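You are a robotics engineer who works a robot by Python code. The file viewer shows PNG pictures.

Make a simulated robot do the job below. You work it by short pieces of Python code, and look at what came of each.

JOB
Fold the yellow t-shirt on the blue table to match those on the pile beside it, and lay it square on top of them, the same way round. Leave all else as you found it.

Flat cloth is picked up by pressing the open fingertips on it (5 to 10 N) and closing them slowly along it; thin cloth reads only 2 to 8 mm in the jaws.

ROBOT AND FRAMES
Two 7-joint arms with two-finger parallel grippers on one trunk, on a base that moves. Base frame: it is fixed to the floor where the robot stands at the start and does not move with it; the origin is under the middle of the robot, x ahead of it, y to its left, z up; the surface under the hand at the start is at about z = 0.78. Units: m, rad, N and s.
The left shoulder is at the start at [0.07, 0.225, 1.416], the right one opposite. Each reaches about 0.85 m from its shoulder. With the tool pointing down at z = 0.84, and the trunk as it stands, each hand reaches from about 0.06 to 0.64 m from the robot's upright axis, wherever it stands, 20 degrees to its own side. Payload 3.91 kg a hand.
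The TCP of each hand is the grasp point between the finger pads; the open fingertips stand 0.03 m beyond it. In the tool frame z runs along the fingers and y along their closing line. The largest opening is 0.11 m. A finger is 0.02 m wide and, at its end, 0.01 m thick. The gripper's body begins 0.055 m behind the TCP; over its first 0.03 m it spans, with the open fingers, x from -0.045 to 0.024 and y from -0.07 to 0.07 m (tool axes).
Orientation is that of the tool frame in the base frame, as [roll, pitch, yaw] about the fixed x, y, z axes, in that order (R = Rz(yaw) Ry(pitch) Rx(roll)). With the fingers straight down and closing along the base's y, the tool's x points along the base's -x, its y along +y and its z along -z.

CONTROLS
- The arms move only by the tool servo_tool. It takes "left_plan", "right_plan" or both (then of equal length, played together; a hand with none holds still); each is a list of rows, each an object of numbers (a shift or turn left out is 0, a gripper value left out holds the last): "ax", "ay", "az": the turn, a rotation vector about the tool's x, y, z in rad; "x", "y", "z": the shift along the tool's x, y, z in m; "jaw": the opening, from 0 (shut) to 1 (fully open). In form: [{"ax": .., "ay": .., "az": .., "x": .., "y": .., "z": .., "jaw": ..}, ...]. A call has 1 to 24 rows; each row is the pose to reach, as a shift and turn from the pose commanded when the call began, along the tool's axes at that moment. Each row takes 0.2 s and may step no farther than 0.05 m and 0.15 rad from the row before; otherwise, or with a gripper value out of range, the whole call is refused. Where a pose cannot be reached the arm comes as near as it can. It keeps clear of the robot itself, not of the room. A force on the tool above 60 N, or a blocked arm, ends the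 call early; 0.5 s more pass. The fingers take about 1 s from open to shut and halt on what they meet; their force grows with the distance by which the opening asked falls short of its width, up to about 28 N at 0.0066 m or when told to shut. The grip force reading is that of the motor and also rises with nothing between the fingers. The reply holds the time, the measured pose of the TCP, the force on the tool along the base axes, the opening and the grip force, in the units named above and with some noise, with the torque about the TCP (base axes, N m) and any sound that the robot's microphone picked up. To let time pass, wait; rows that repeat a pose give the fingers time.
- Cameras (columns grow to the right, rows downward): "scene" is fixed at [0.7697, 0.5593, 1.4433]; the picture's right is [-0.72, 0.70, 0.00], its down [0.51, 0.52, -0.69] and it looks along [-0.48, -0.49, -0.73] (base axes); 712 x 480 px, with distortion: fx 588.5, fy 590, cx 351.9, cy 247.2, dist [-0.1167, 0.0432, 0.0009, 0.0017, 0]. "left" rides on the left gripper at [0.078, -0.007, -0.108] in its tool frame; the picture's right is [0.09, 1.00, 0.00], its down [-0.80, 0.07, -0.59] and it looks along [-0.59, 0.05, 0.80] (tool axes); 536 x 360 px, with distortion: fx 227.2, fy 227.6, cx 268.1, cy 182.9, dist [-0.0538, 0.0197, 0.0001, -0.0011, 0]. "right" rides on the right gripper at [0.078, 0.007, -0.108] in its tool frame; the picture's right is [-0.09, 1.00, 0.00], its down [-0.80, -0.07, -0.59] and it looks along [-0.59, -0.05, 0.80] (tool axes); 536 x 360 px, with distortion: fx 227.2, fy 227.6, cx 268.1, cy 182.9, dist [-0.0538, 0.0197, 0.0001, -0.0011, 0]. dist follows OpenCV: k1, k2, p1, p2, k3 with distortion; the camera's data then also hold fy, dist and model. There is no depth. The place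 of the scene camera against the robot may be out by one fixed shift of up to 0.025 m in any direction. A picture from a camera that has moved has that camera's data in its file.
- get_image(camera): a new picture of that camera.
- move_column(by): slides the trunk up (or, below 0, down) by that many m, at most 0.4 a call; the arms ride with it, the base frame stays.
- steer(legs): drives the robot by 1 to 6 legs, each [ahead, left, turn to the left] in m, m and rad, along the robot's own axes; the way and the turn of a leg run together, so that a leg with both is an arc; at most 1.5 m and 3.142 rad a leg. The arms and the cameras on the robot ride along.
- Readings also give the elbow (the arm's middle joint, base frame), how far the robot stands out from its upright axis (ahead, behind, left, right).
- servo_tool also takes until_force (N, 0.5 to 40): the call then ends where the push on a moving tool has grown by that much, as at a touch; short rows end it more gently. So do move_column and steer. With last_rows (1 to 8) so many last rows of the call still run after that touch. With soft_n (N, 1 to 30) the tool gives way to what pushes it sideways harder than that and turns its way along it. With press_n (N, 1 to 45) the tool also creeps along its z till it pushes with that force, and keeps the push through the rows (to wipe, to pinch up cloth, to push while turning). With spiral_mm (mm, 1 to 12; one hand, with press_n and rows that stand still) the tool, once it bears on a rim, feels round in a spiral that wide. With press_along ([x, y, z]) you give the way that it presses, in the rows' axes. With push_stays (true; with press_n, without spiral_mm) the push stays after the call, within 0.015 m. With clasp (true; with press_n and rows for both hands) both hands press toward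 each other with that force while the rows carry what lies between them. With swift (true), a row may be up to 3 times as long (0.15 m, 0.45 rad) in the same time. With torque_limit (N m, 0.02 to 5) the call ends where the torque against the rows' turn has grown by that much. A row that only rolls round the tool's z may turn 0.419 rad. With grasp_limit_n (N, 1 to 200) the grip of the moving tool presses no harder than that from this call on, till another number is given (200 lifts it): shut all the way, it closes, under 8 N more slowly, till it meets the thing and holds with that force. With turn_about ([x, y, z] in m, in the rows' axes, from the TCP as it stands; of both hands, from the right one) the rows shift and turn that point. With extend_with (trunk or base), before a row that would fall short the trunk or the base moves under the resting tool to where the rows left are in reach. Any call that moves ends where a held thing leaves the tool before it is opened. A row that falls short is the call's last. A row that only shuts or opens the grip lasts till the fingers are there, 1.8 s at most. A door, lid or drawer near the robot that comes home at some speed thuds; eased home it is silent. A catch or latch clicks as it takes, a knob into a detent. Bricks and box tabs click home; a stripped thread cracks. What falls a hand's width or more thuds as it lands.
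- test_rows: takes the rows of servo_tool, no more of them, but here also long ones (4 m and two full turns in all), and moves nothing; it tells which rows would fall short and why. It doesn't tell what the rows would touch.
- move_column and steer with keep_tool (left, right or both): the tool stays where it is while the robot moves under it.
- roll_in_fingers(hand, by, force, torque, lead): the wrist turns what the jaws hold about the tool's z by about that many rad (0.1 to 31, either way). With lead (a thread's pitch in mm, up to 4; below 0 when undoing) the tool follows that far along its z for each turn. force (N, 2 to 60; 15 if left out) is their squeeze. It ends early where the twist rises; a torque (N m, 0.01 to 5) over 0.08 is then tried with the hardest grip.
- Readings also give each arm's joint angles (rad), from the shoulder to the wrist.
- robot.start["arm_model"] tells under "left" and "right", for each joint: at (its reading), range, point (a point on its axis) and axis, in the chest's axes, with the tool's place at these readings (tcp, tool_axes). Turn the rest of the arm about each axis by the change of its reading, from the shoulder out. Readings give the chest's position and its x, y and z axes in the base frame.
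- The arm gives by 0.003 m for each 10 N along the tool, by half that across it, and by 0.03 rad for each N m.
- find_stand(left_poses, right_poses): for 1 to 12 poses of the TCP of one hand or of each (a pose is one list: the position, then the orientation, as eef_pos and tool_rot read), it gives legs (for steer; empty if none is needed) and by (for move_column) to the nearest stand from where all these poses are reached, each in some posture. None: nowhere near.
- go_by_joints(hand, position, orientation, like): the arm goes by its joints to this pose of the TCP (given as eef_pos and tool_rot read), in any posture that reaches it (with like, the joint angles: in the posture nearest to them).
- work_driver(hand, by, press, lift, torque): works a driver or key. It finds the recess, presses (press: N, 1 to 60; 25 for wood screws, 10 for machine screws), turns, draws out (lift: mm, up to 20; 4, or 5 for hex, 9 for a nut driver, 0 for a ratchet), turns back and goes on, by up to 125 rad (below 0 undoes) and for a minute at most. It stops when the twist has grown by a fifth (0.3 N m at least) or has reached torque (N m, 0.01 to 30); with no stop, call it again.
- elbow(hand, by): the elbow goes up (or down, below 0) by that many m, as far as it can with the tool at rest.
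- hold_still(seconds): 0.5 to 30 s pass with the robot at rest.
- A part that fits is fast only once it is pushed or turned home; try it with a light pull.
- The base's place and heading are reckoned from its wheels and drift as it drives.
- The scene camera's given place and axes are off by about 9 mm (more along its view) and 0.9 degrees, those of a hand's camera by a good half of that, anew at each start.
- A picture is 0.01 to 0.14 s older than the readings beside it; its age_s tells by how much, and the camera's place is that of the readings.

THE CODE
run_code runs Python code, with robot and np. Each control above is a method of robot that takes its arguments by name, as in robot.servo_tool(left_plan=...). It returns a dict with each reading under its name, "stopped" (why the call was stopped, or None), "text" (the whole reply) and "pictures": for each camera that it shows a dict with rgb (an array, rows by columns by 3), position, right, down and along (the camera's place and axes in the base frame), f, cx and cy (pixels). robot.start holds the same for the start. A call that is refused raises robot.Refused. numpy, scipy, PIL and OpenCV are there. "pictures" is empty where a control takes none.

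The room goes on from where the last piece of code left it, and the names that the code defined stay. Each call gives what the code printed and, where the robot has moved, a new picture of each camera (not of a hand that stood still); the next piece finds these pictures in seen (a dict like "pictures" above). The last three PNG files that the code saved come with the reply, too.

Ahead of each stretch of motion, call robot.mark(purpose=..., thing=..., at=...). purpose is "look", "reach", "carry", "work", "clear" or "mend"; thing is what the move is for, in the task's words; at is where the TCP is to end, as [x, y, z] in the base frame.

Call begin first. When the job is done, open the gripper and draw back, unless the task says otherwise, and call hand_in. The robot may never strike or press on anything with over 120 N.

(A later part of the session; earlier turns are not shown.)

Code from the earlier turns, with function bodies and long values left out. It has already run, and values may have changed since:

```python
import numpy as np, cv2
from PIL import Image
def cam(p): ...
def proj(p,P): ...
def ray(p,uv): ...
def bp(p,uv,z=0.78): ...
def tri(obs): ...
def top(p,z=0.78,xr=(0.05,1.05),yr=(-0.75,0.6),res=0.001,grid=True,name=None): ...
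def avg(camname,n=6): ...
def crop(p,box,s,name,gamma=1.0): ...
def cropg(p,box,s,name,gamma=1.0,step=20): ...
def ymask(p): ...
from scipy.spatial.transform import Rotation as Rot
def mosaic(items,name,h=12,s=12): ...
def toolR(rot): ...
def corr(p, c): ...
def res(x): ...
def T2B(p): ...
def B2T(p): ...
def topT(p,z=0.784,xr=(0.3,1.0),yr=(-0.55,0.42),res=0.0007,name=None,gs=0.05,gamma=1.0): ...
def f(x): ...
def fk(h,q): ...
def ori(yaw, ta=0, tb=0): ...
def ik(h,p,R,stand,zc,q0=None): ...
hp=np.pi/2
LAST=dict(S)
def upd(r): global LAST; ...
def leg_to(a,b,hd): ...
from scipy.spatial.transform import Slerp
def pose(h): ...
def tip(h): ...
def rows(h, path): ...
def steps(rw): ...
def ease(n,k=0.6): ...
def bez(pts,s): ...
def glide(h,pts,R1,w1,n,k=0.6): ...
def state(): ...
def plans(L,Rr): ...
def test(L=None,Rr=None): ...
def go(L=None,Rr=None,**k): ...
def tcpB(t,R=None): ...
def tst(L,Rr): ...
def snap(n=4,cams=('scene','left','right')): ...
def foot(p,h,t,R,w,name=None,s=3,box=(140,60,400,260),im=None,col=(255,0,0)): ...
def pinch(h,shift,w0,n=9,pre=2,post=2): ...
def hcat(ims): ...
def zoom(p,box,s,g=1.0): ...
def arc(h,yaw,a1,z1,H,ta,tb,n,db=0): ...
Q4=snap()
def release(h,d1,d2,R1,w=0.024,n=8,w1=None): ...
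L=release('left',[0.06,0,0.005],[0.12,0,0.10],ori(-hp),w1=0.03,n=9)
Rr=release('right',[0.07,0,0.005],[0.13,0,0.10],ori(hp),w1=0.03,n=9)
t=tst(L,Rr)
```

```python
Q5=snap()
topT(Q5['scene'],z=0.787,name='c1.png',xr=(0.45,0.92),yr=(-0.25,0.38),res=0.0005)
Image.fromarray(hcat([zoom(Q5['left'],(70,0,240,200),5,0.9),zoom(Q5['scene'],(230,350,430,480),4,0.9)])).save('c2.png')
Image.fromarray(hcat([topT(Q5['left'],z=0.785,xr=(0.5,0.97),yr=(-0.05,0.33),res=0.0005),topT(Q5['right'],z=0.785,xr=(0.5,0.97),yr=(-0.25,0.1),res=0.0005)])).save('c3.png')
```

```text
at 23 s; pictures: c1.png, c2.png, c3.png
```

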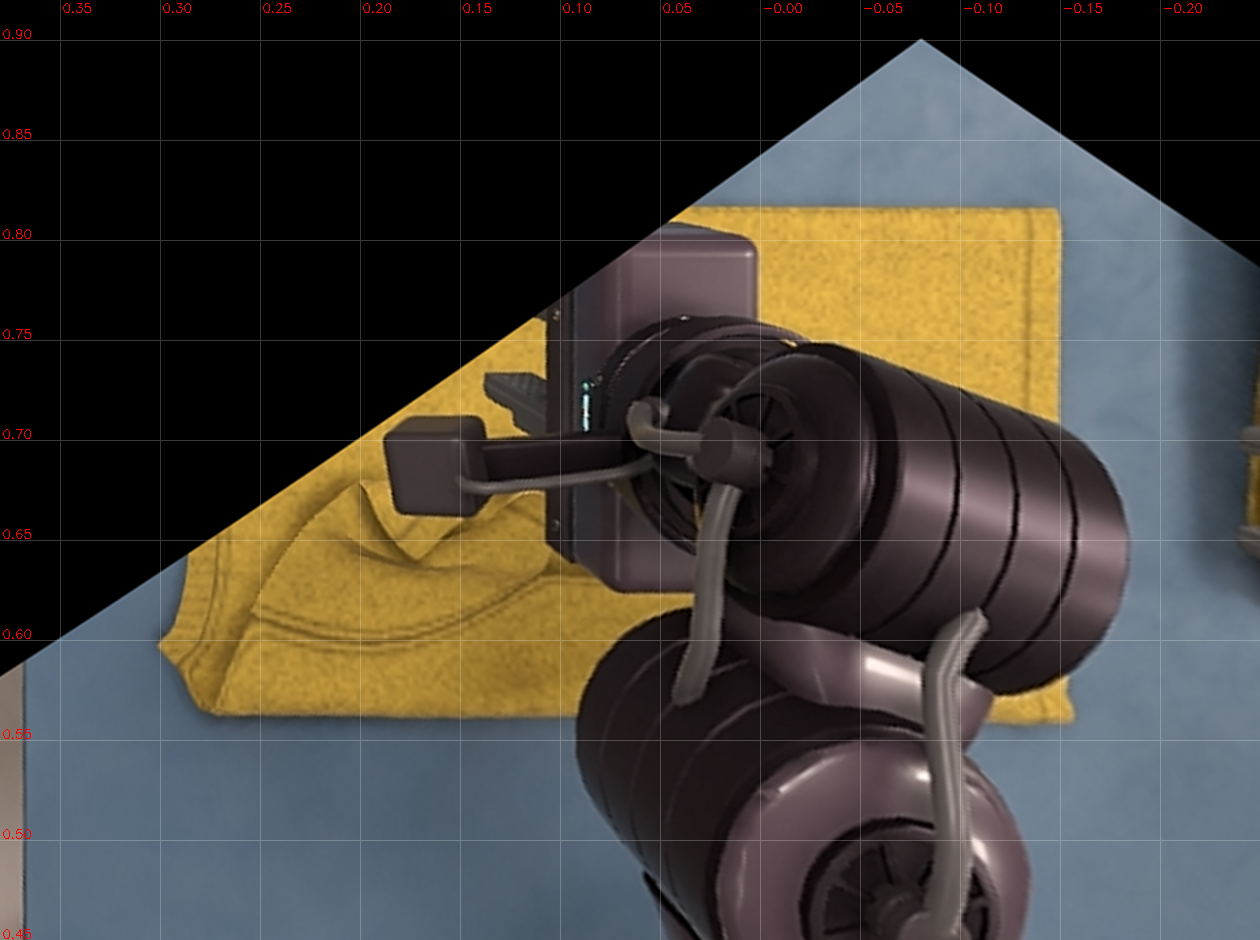

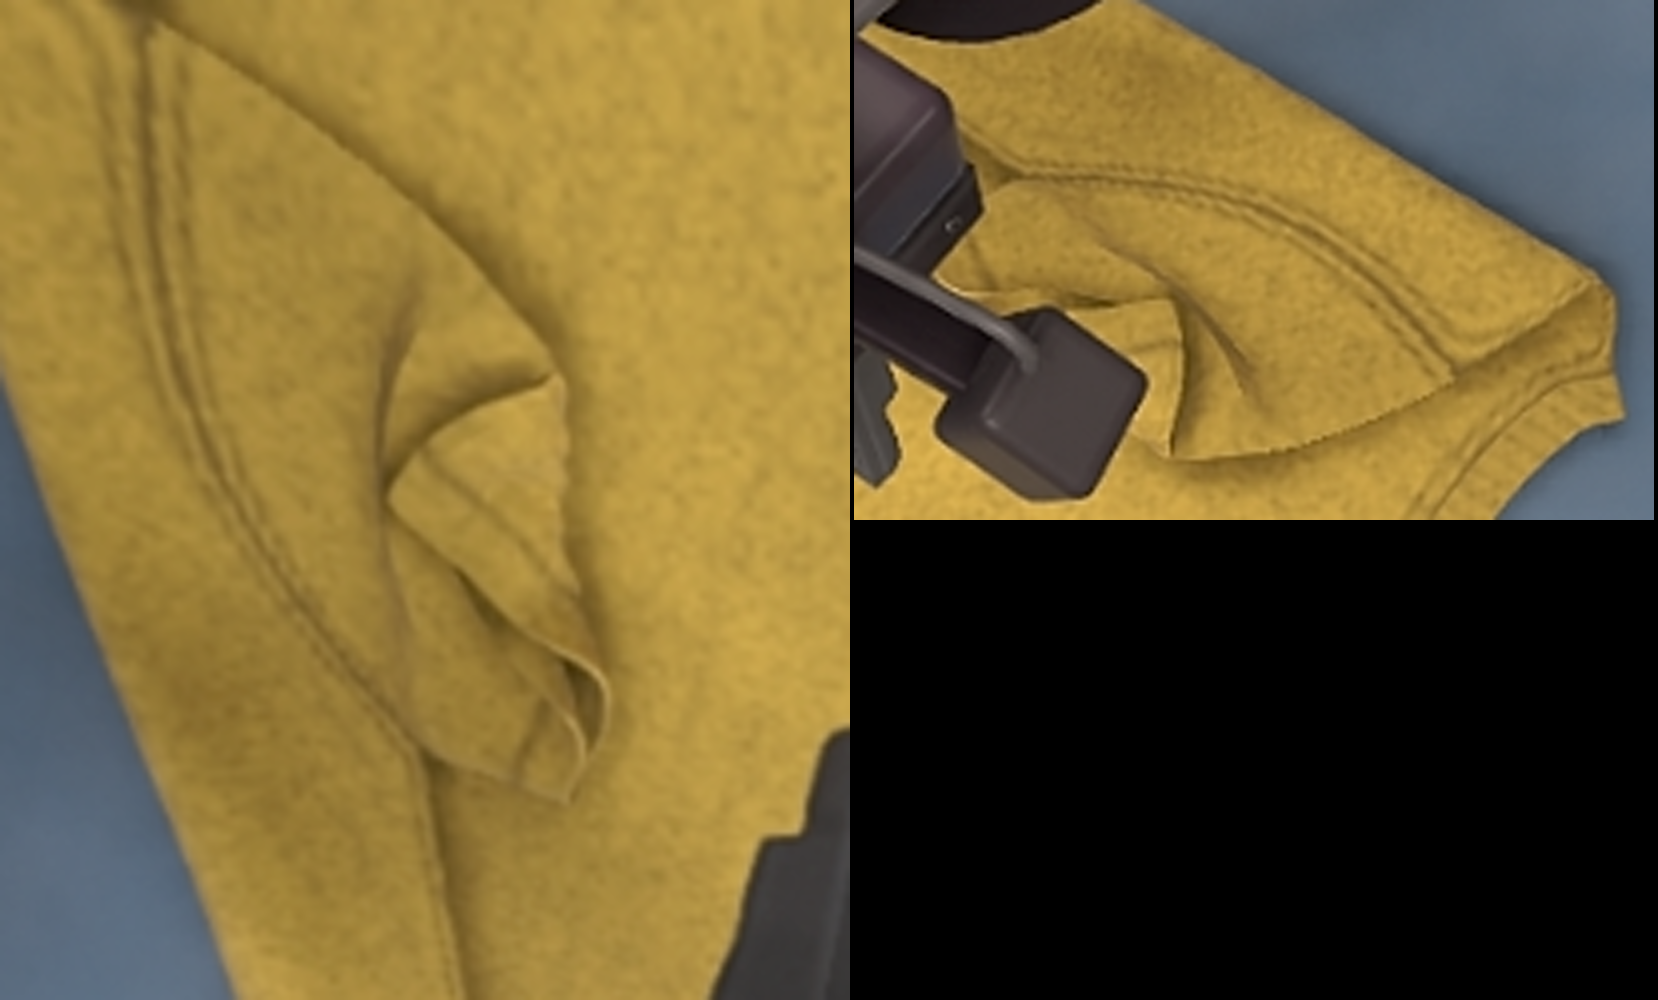

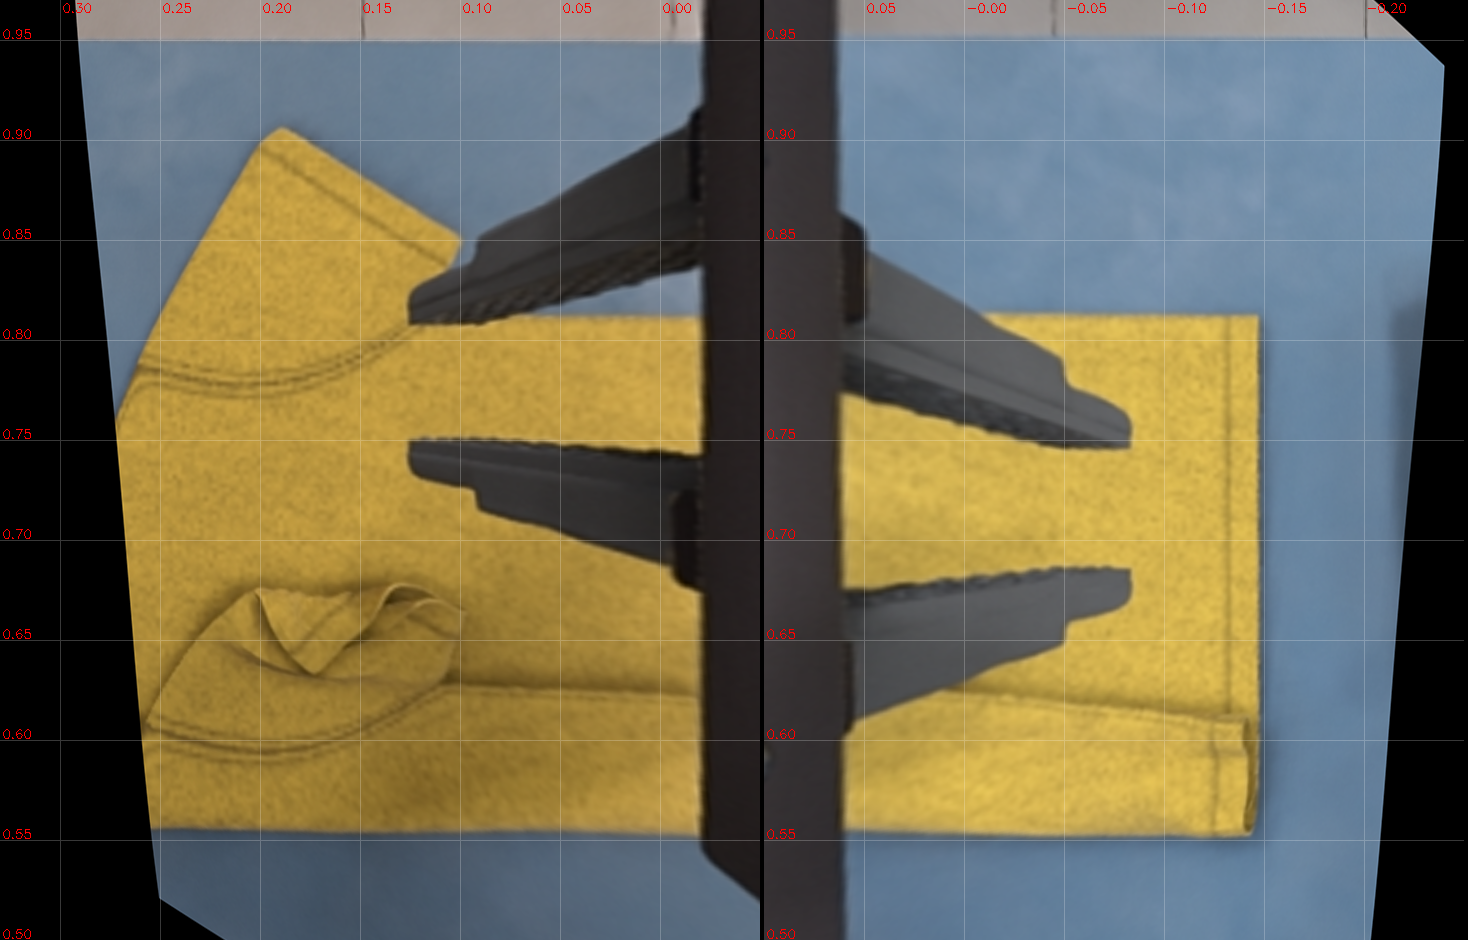

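```python
for nm,o in dict(tip=[(Q5['left'],(147.2,98.2)),(Q5['scene'],(309,424.2))],foldend=[(Q5['left'],(180,74.5)),(Q5['scene'],(309,464))],seam=[(Q5['left'],(101,4)),(Q5['scene'],(379,444.5))],pit=[(Q5['left'],(153,150)),(Q5['scene'],(272,393))]).items():
    q=dict(o[1][0]); q['position']=q['position']+T2B([-0.004,0,0])
    X,e=tri([(o[0][0],np.array(o[0][1])),(q,np.array(o[1][1]))]);print(nm,B2T(X).round(4),e)
```

```text
tip [0.6407 0.178  0.7998] [array([-0.2,  1.5]), array([0.8, 1. ])]
foldend [0.6805 0.2066 0.8047] [array([-0.2,  0.1]), array([-0. ,  0.2])]
seam [0.6147 0.2566 0.795 ] [array([-0.6,  0.6]), array([0.1, 0.6])]
pit [0.6267 0.1081 0.7839] [array([0.2, 0.1]), array([ 0.2, -0. ])]
at 23 s; pictures: none, as the robot has not moved
```

```python
t0=tip('left'); RL=ori(-hp)
L=[(bez([t0,[0.64,0.18,0.89],[0.595,0.18,0.85],[0.612,0.18,0.794]],s),RL,0.004) for s in ease(8,0.4)]
L+=[(np.array([a,0.18+(a-0.612)*0.05,z]),RL,0.004) for a,z in [(0.628,0.7915),(0.646,0.791),(0.664,0.7905),(0.682,0.790),(0.70,0.7895),(0.718,0.7895),(0.736,0.790)]]
t1=L[-1][0]
L+=[(bez([t1,[0.77,0.187,0.80],[0.80,0.187,0.90],[0.835,0.187,0.915]],s),RL,0.03) for s in ease(7,0.3)]
tr=tip('right')
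Rr=[(bez([tr,[0.791,-0.131,0.915]],s),ori(hp),0.03) for s in ease(len(L),0.8)]
print(steps(rows('left',L)),steps(rows('right',Rr)))
t=tst(L,Rr);print(t)
if 'every row is in reach' in t:
    robot.mark(purpose='work',thing='smooth the near sleeve of the yellow t-shirt flat',at=tcpB(L[-1][0]))
    r=go(L,Rr)
```

```text
(np.float64(0.0385), np.float64(0.003)) (np.float64(0.0055), np.float64(0.007))
every row is in reach
stopped: None
["left joints allow a turn about the tool's z of: [2.793, -6.283]", "right joints allow a turn about the tool's z of: [3.84, -4.363]"]
left tip [0.835  0.1868 0.9143] z [-0.01 -0.   -1.  ] x [-0.  1.  0.] w 0.0302 gf 0.1 F [0.9, -0.2, -3.6] q [0.52, 0.13, 0.19, 1.01, -0.6, -1.54, -1.2]
right tip [ 0.7902 -0.1305  0.9146] z [-0. -0. -1.] x [-0. -1.  0.] w 0.0299 gf 0.0 F [0.1, -0.6, 0.9] q [1.33, -0.04, -1.99, 0.83, -1.11, 0.08, 0.94]
base [ 0.249 -0.118] -0.006 chest z 1.4163 t 28.2
at 28 s; pictures: scene, right, left
```

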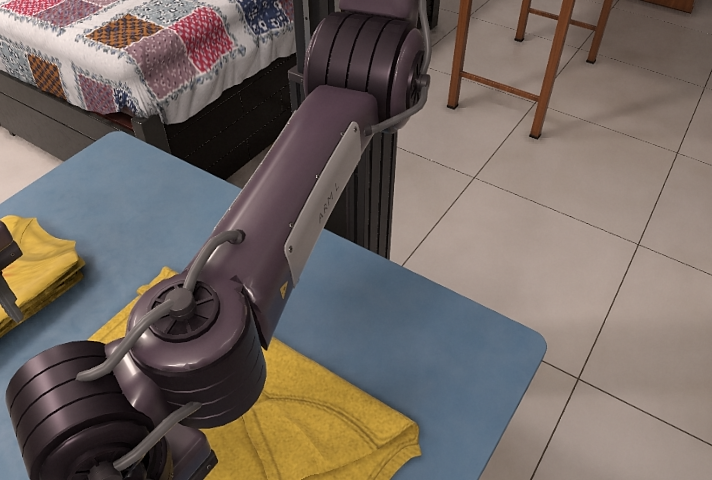

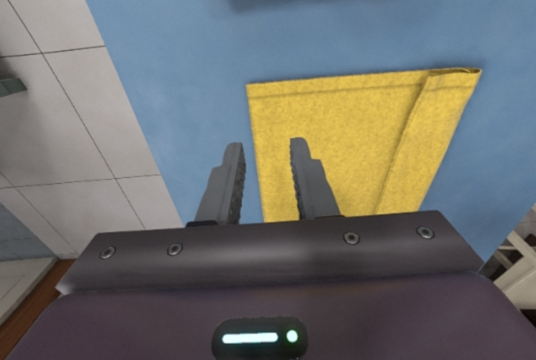

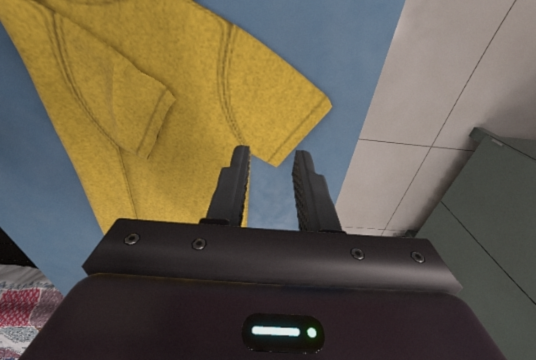

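```python
Q6=snap()
Image.fromarray(hcat([topT(Q6['left'],z=0.784,xr=(0.5,0.97),yr=(-0.05,0.33),res=0.0005),topT(Q6['right'],z=0.784,xr=(0.5,0.97),yr=(-0.25,0.1),res=0.0005)])).save('c3.png')
robot.mark(purpose='reach',thing='far sleeve and hem corner of the yellow t-shirt',at=tcpB([0.835,0.187,0.812]))
r=upd(robot.move_column(by=-0.103)); print(r['stopped']); state()
```

```text
None
left tip [0.8347 0.1864 0.8119] z [-0.01 -0.   -1.  ] x [-0.  1.  0.] w 0.0302 gf 0.0 F [1.3, -0.4, -3.9] q [0.52, 0.13, 0.19, 1.02, -0.57, -1.54, -1.22]
right tip [ 0.79   -0.1312  0.8128] z [-0. -0. -1.] x [-0. -1.  0.] w 0.0299 gf 0.1 F [0.7, 0.2, 0.1] q [1.34, -0.04, -2.0, 0.84, -1.1, 0.09, 0.95]
base [ 0.249 -0.118] -0.006 chest z 1.3125 t 30.0
at 30 s; pictures: scene, right, left, c3.png
```

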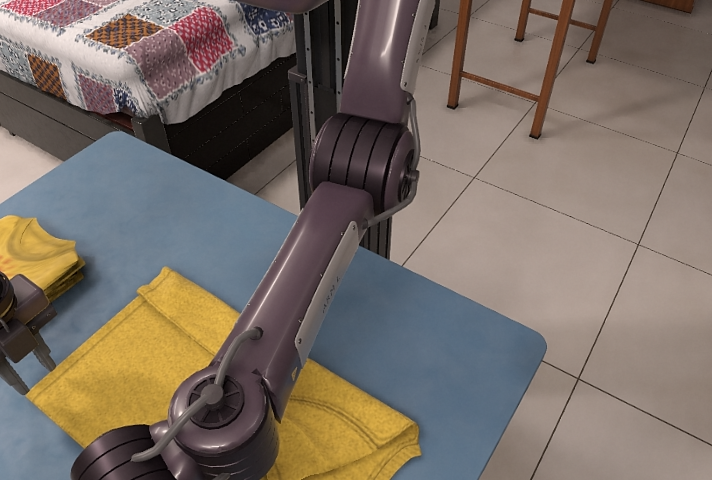

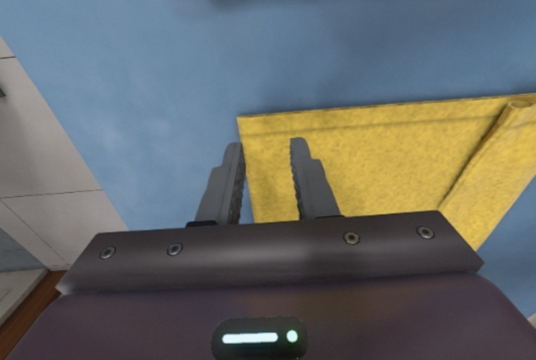

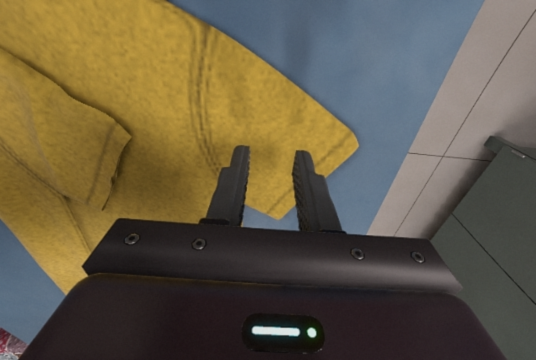

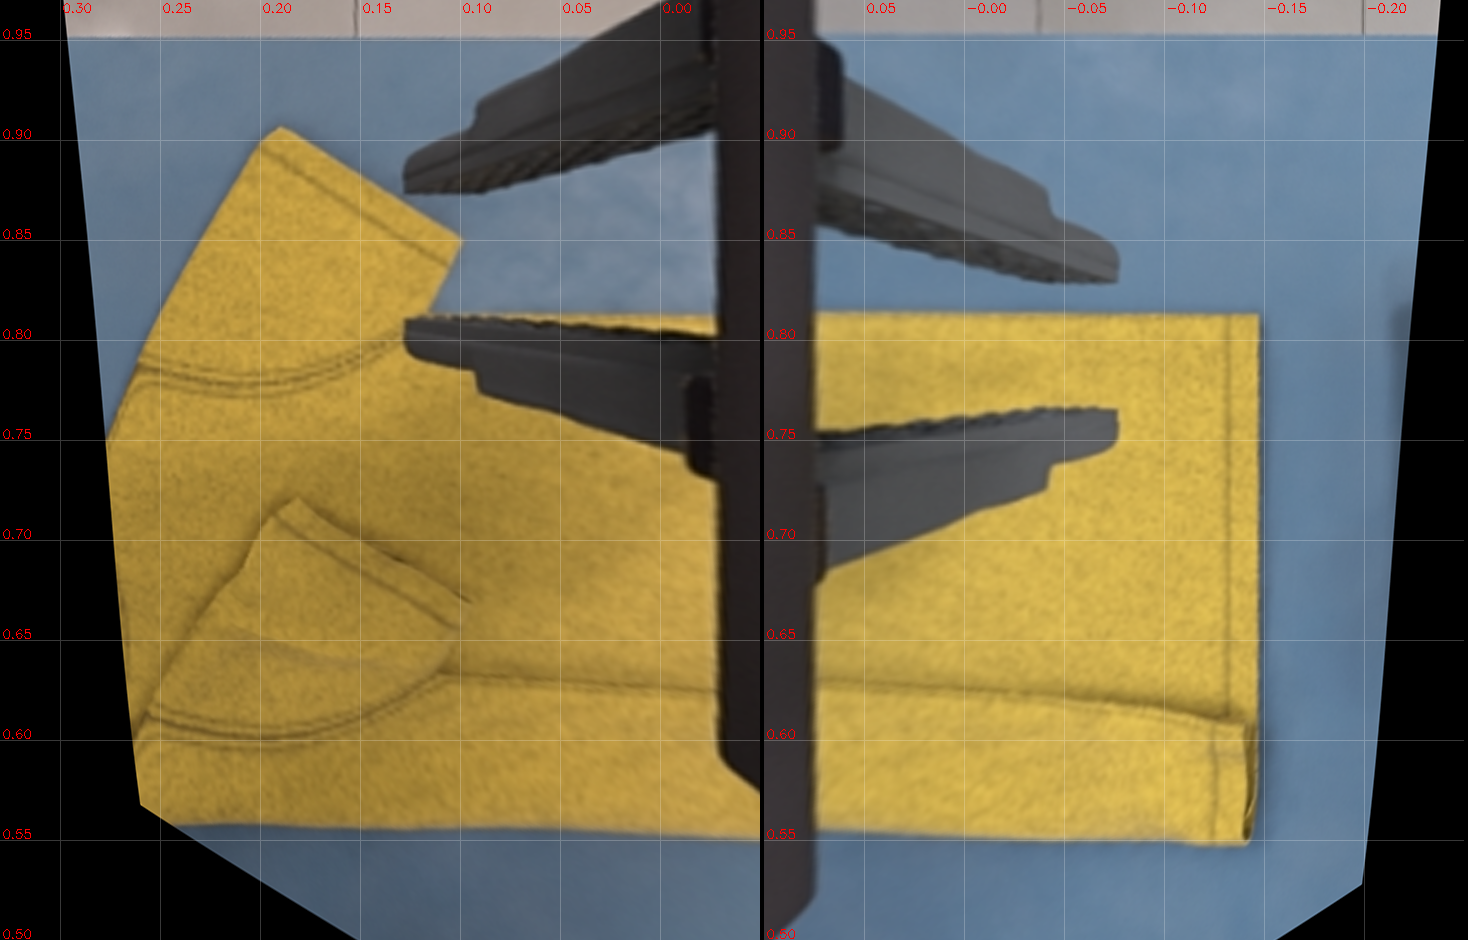

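```python
gL=np.array([0.881,0.188,0.783]); gR=np.array([0.791,-0.131,0.783])
def down(h,g,R,n=5,hold=3,up=0.025):
    t=tip(h); return [(bez([t,g+[0,0,up],g],s),R,None) for s in ease(n,0.6)]+[(g,R,None)]*hold
L=down('left',gL+[0,0,0.006],ori(-hp),hold=0);Rr=down('right',gR+[0,0,0.006],ori(hp),hold=0,up=0.012)
Lx=L+[(gL,ori(-hp),None),([0.86,0.188,0.85],ori(-hp),None),([0.74,0.188,0.9],ori(-hp,0.3),None),([0.615,0.188,0.805],ori(-hp,0.6),None)]
Rx=Rr+[(gR,ori(hp),None),([0.77,-0.131,0.81],ori(hp),None),([0.74,-0.131,0.82],ori(hp,0.3),None),([0.71,-0.131,0.803],ori(hp,0.6),None)]
t=tst(Lx,Rx);print(t)
if 'every row is in reach' in t:
    robot.mark(purpose='reach',thing='far sleeve and hem corner of the yellow t-shirt',at=tcpB(gL))
    r=go(L,Rr)
    Q7=snap()
    ims=[]
    for h in ('left','right'):
        t=tip(h);R=pose(h)[1]
        ims.append(foot(Q7[h],h,[t[0],t[1],0.783],R,0.03))
    Image.fromarray(np.hstack(ims)).save('c1.png')
    Image.fromarray(hcat([zoom(Q7['right'],(420,70,536,200),6,0.9),zoom(Q7['scene'],(110,250,240,340),6,0.9)])).save('c2.png')
```

```text
every row is in reach
stopped: None
["left joints allow a turn about the tool's z of: [2.094, -5.585]", "right joints allow a turn about the tool's z of: [3.84, -4.363]"]
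left tip [0.8809 0.1883 0.7883] z [ 0.01 -0.   -1.  ] x [-0.  1. -0.] w 0.0302 gf 0.0 F [1.5, 0.2, -4.1] q [0.75, 0.18, 0.04, 0.6, -0.44, -1.32, -1.29]
right tip [ 0.7915 -0.1302  0.7883] z [ 0.  0. -1.] x [ 0.01 -1.    0.  ] w 0.0299 gf 0.2 F [2.1, 0.6, 2.5] q [1.29, -0.08, -2.03, 0.75, -1.06, 0.1, 0.91]
base [ 0.249 -0.118] -0.006 chest z 1.3124 t 32.2
at 32 s; pictures: scene, right, left, c1.png, c2.png
```

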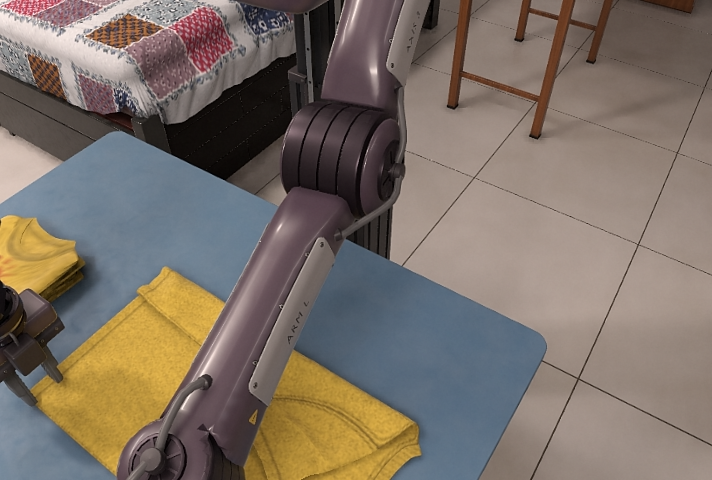

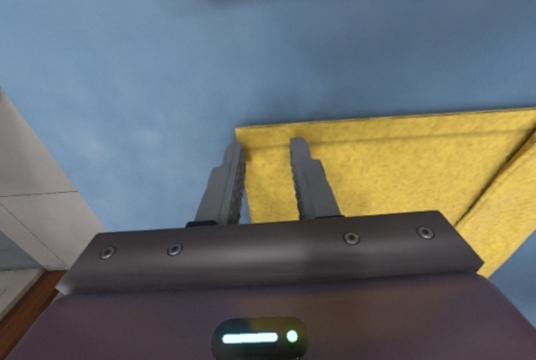

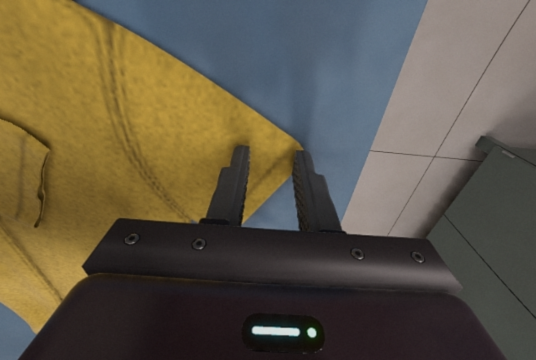

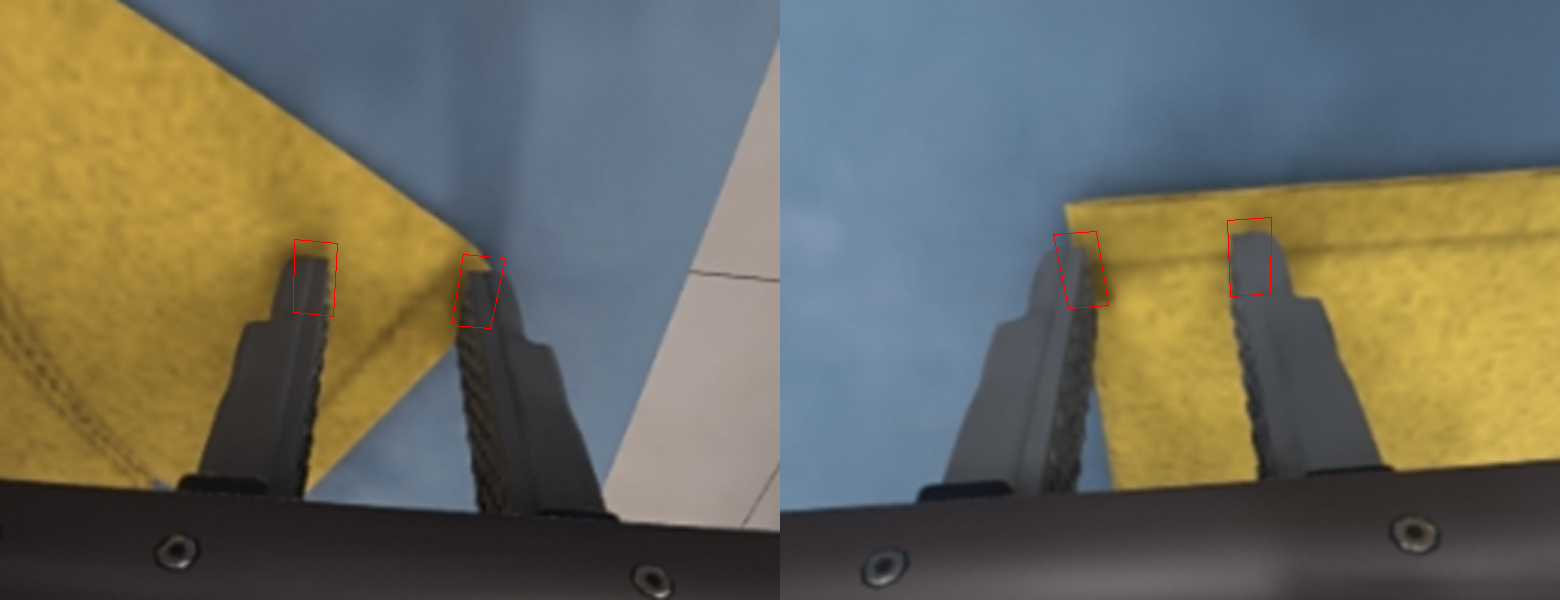

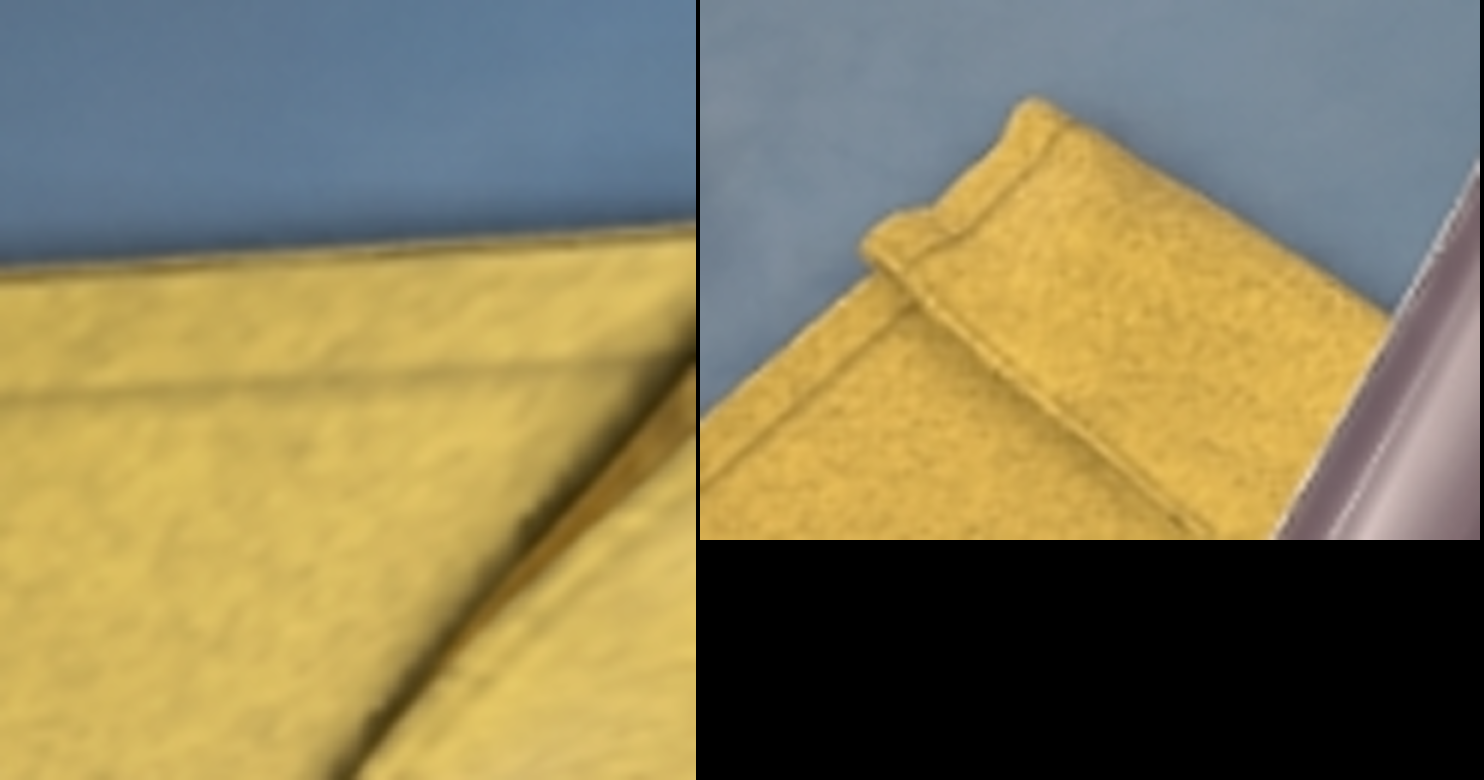

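```python
def press_pinch(h,g,R,shift,w0,n=8,pre=5,post=2):
    g=np.array(g,float); out=[(g+[0,0,0.002],R,None)]+[(g,R,None)]*(pre-1)
    for i in range(1,n+1):
        out.append((g+np.array(shift)*i/n,R,max(0,w0*(1-i/n))))
    out+=[(g+np.array(shift),R,0)]*post
    return out
robot.mark(purpose='work',thing='pinch up the far edge of the yellow t-shirt',at=tcpB([0.867,0.188,0.782]))
r=go(press_pinch('left',[0.880,0.188,0.7815],ori(-hp),[-0.013,0,0],0.03),press_pinch('right',[0.788,-0.131,0.7815],ori(hp),[-0.013,0,0],0.03),press_n=7)
Q8=snap()
Image.fromarray(hcat([zoom(Q8['left'],(200,70,340,230),5,0.8),zoom(Q8['right'],(200,90,340,230),5,0.8)])).save('c2.png')
topT(Q8['scene'],z=0.785,name='c1.png',xr=(0.45,0.92),yr=(-0.25,0.38),res=0.0005)
```

```text
stopped: None
["left joints allow a turn about the tool's z of: [2.269, -5.585]", "right joints allow a turn about the tool's z of: [3.84, -4.363]"]
left tip [0.8707 0.1875 0.7823] z [ 0.01  0.01 -1.  ] x [0.   1.   0.01] w 0.0029 gf 18.9 F [4.4, 0.1, 7.6] q [0.7, 0.18, 0.04, 0.65, -0.46, -1.33, -1.27]
right tip [ 0.7754 -0.1311  0.7819] z [-0.  0. -1.] x [-0. -1. -0.] w 0.004 gf 22.8 F [1.9, 0.7, 5.7] q [1.28, -0.04, -2.01, 0.82, -1.05, 0.06, 0.94]
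base [ 0.249 -0.118] -0.006 chest z 1.3125 t 35.4
at 35 s; pictures: scene, right, left, c2.png, c1.png
```

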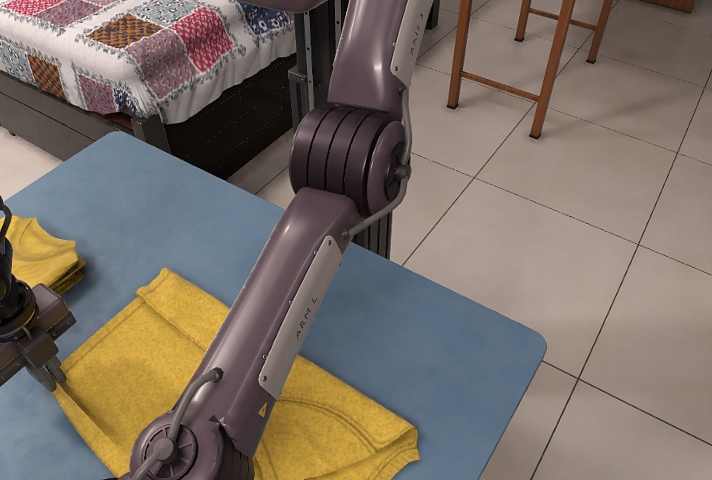

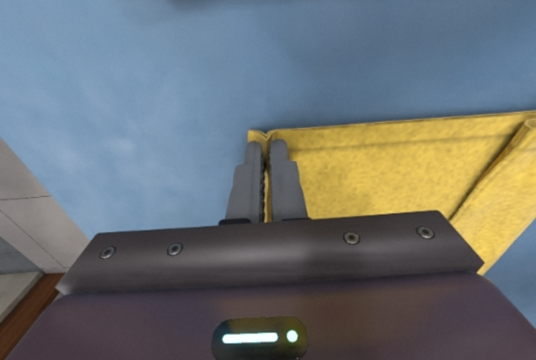

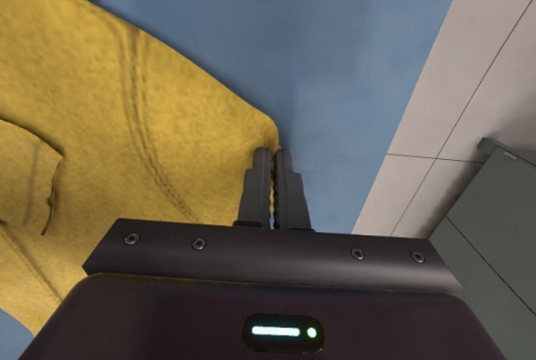

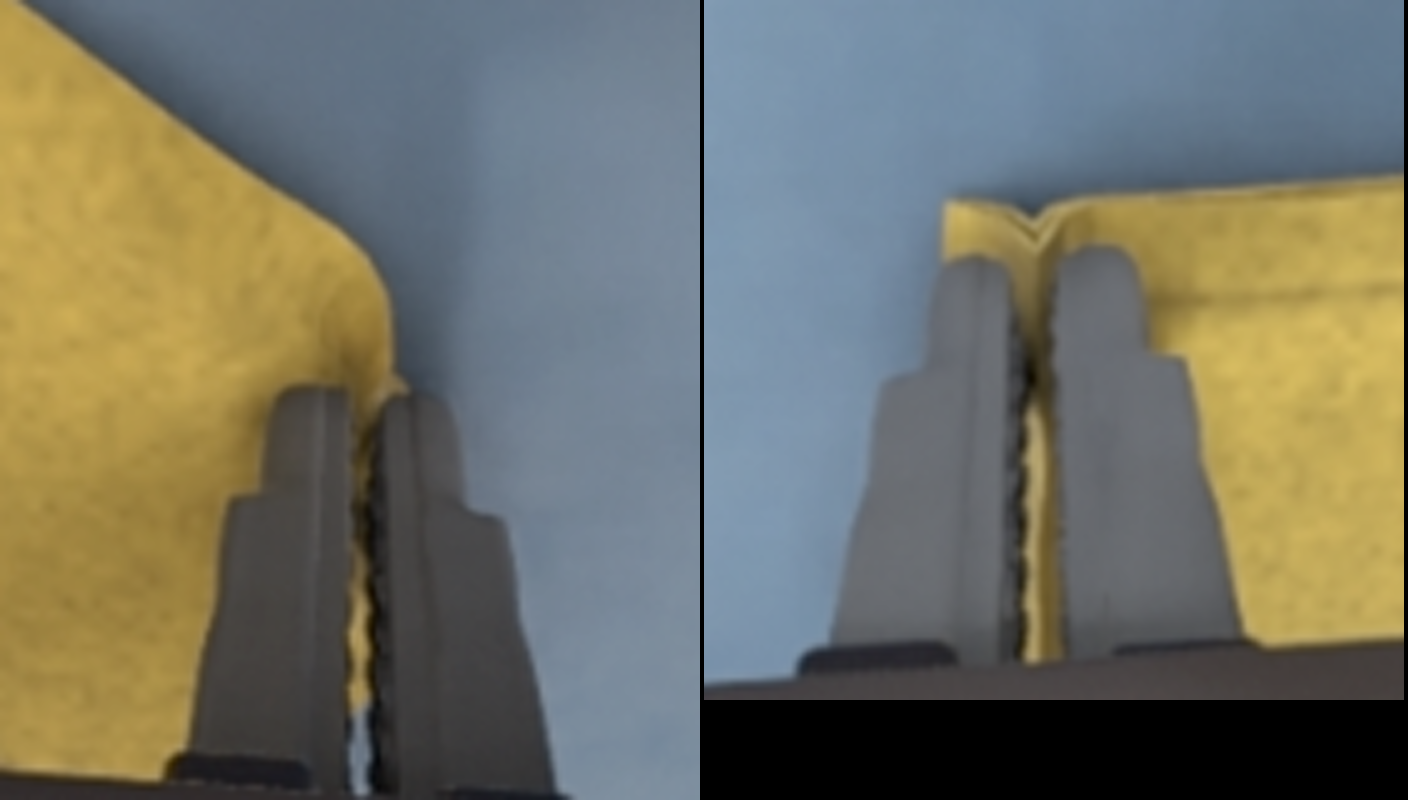

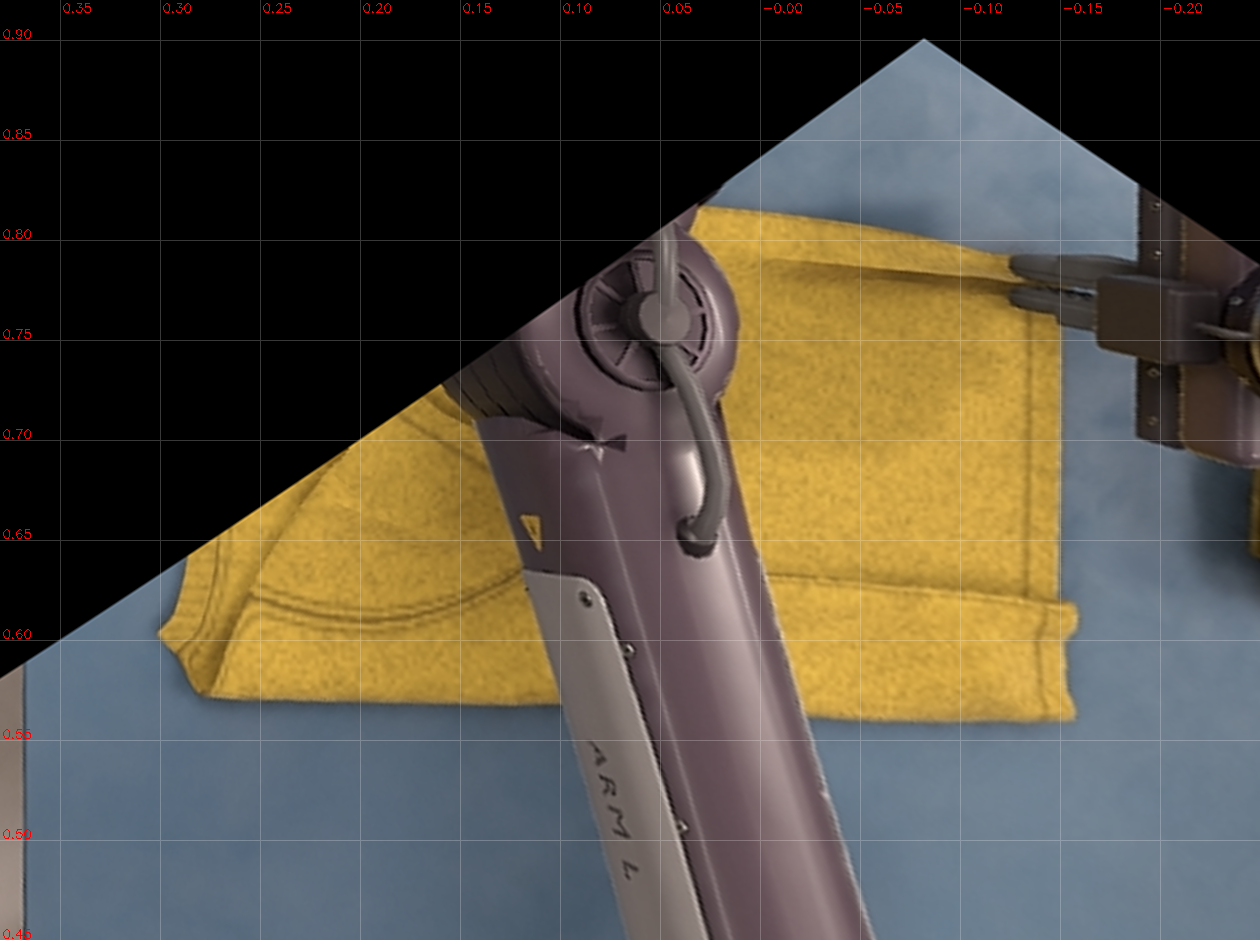

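```python
L=arc('left',-hp,0.631,0.807,0.108,0.65,0,14); Rr=arc('right',hp,0.711,0.803,0.038,0.65,0,14)
print(steps(rows('left',L)),steps(rows('right',Rr)))
t=tst(L,Rr);print(t)
if 'every row is in reach' in t:
    robot.mark(purpose='work',thing='fold the far side of the yellow t-shirt in',at=tcpB(L[-1][0],L[-1][1]))
    r=go(L,Rr)
    Q9=snap()
    topT(Q9['scene'],z=0.786,name='c1.png',xr=(0.45,0.92),yr=(-0.25,0.38),res=0.0005)
    Image.fromarray(hcat([topT(Q9['left'],z=0.786,xr=(0.45,0.85),yr=(-0.05,0.36),res=0.0006),topT(Q9['right'],z=0.786,xr=(0.45,0.85),yr=(-0.25,0.1),res=0.0006)])).save('c3.png')
```

```text
(np.float64(0.0411), np.float64(0.128)) (np.float64(0.014), np.float64(0.128))
every row is in reach
stopped: None
["left joints allow a turn about the tool's z of: [2.618, -0.175]", "right joints allow a turn about the tool's z of: [4.712, -4.887]"]
left tip [0.6283 0.1891 0.8018] z [ 0.6  -0.01 -0.8 ] x [ 0.  1. -0.] w 0.0025 gf 18.3 F [2.0, 0.0, -3.5] q [-0.61, -0.07, 0.38, 2.01, -0.45, -0.72, -1.44]
right tip [ 0.7109 -0.1315  0.8005] z [ 0.6 -0.  -0.8] x [-0. -1.  0.] w 0.004 gf 22.8 F [-0.4, -1.0, 0.2] q [1.29, 0.15, -2.19, 1.61, -0.79, -0.95, 1.37]
base [ 0.249 -0.118] -0.006 chest z 1.3129 t 39.4
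at 39 s; pictures: scene, right, left, c1.png, c3.png
```

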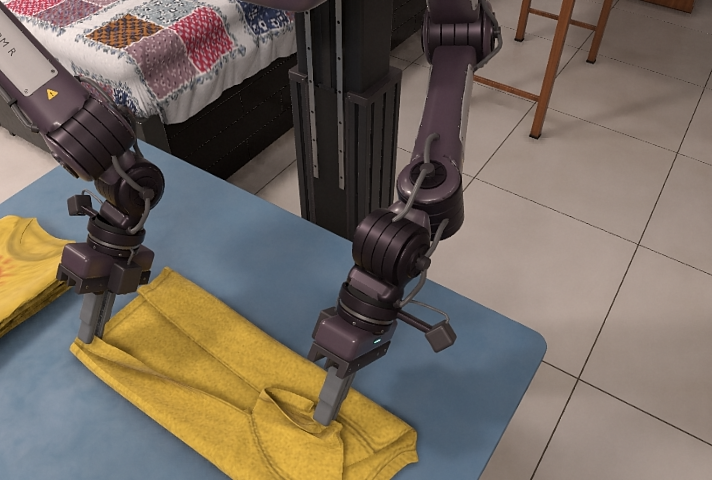

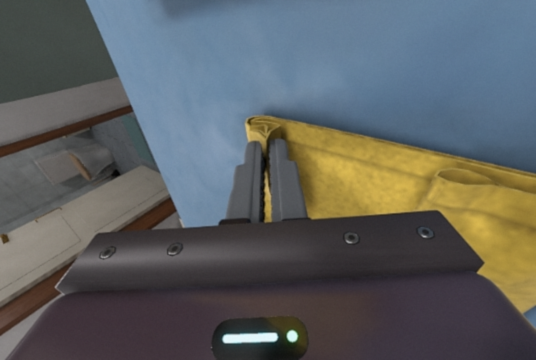

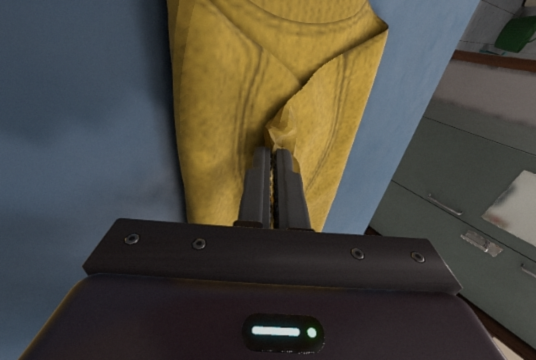

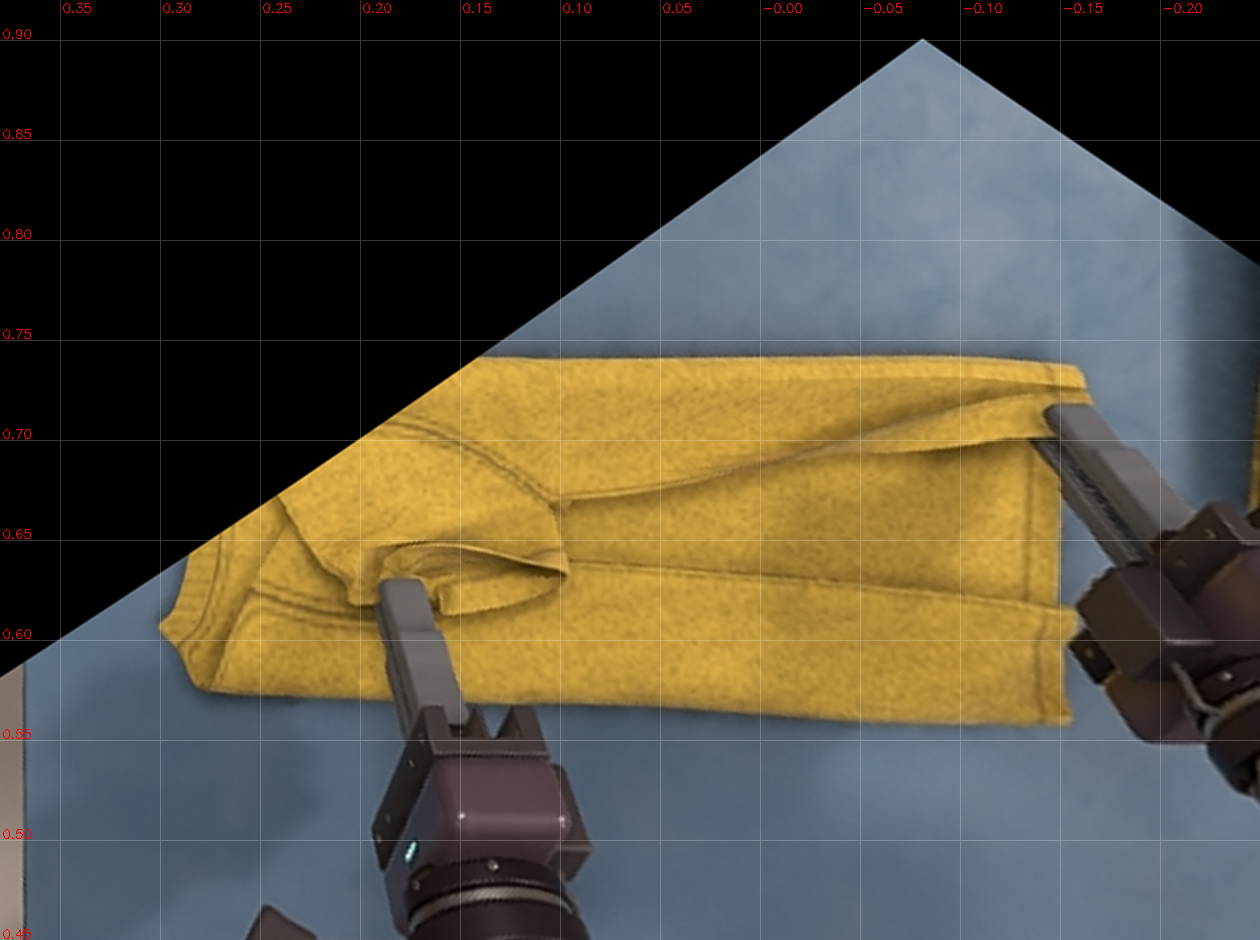

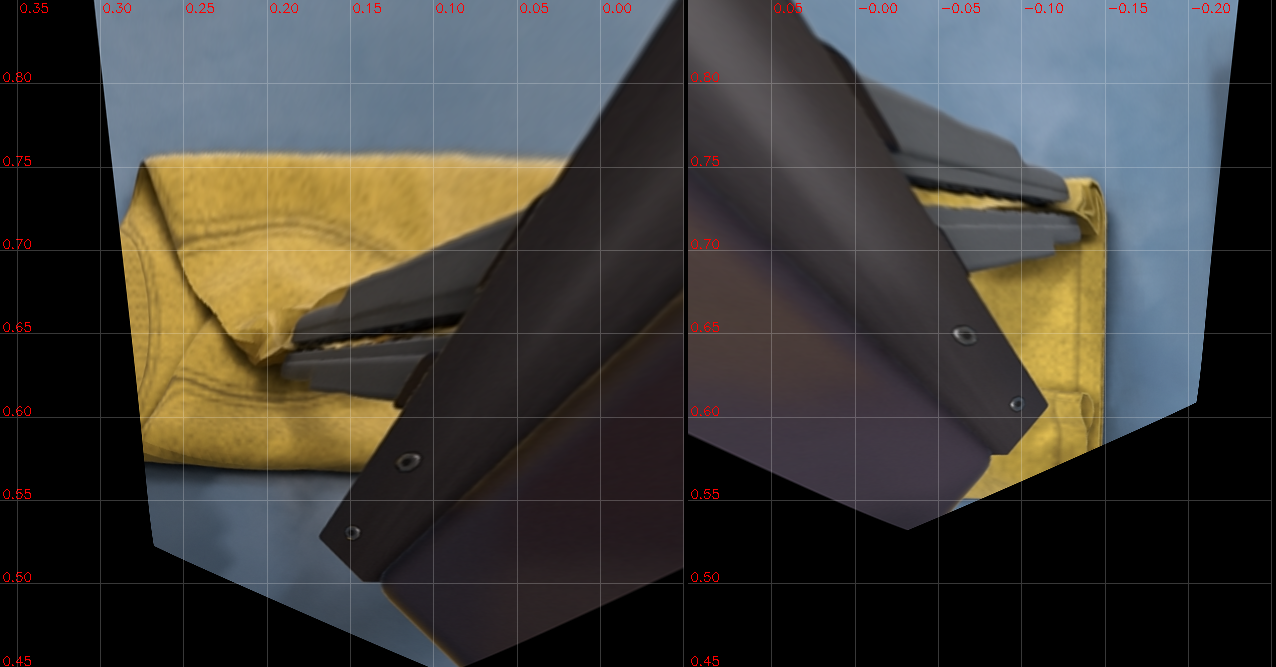

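```python
L=release('left',[-0.05,0,0.005],[-0.06,0.03,0.10],ori(-hp+0.45),w1=0.034,n=8)
Rr=release('right',[-0.07,0,0.005],[-0.06,0.03,0.10],ori(hp+0.45),w1=0.034,n=8)
print(steps(rows('left',L)),steps(rows('right',Rr)))
L=release('left',[-0.05,0,0.005],[-0.06,0.03,0.10],ori(-hp+0.2),w1=0.034,n=9)
Rr=release('right',[-0.07,0,0.005],[-0.06,0.03,0.10],ori(hp+0.2),w1=0.034,n=9)
print(steps(rows('left',L)),steps(rows('right',Rr)))
t=tst(L,Rr);print(t)
if 'every row is in reach' in t:
    robot.mark(purpose='clear',thing='far side of the yellow t-shirt',at=tcpB(L[-1][0],L[-1][1]))
    r=go(L,Rr)
    Q10=snap()
    topT(Q10['scene'],z=0.786,name='c1.png',xr=(0.45,0.92),yr=(-0.25,0.38),res=0.0005)
    Image.fromarray(hcat([topT(Q10['left'],z=0.786,xr=(0.45,0.85),yr=(-0.05,0.36),res=0.0006),topT(Q10['right'],z=0.786,xr=(0.45,0.85),yr=(-0.25,0.1),res=0.0006)])).save('c3.png')
```

```text
(np.float64(0.0222), np.float64(0.155)) (np.float64(0.0221), np.float64(0.156))
(np.float64(0.0196), np.float64(0.12)) (np.float64(0.0196), np.float64(0.121))
every row is in reach
stopped: None
["left joints allow a turn about the tool's z of: [3.84, -2.094]", "right joints allow a turn about the tool's z of: [1.745, -4.712]"]
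left tip [0.5687 0.2183 0.9021] z [ 0.  0. -1.] x [-0.2   0.98  0.  ] w 0.0335 gf 0.1 F [0.8, -0.3, -4.3] q [0.3, 1.41, -0.66, 2.16, -1.35, -0.33, 0.83]
right tip [ 0.6506 -0.1002  0.9012] z [-0. -0. -1.] x [ 0.2  -0.98  0.  ] w 0.0338 gf 0.1 F [1.2, 0.4, -0.2] q [1.49, 0.16, -1.86, 1.63, -1.28, -0.1, 1.26]
base [ 0.249 -0.118] -0.006 chest z 1.3117 t 46.5
at 46 s; pictures: scene, right, left, c1.png, c3.png
```

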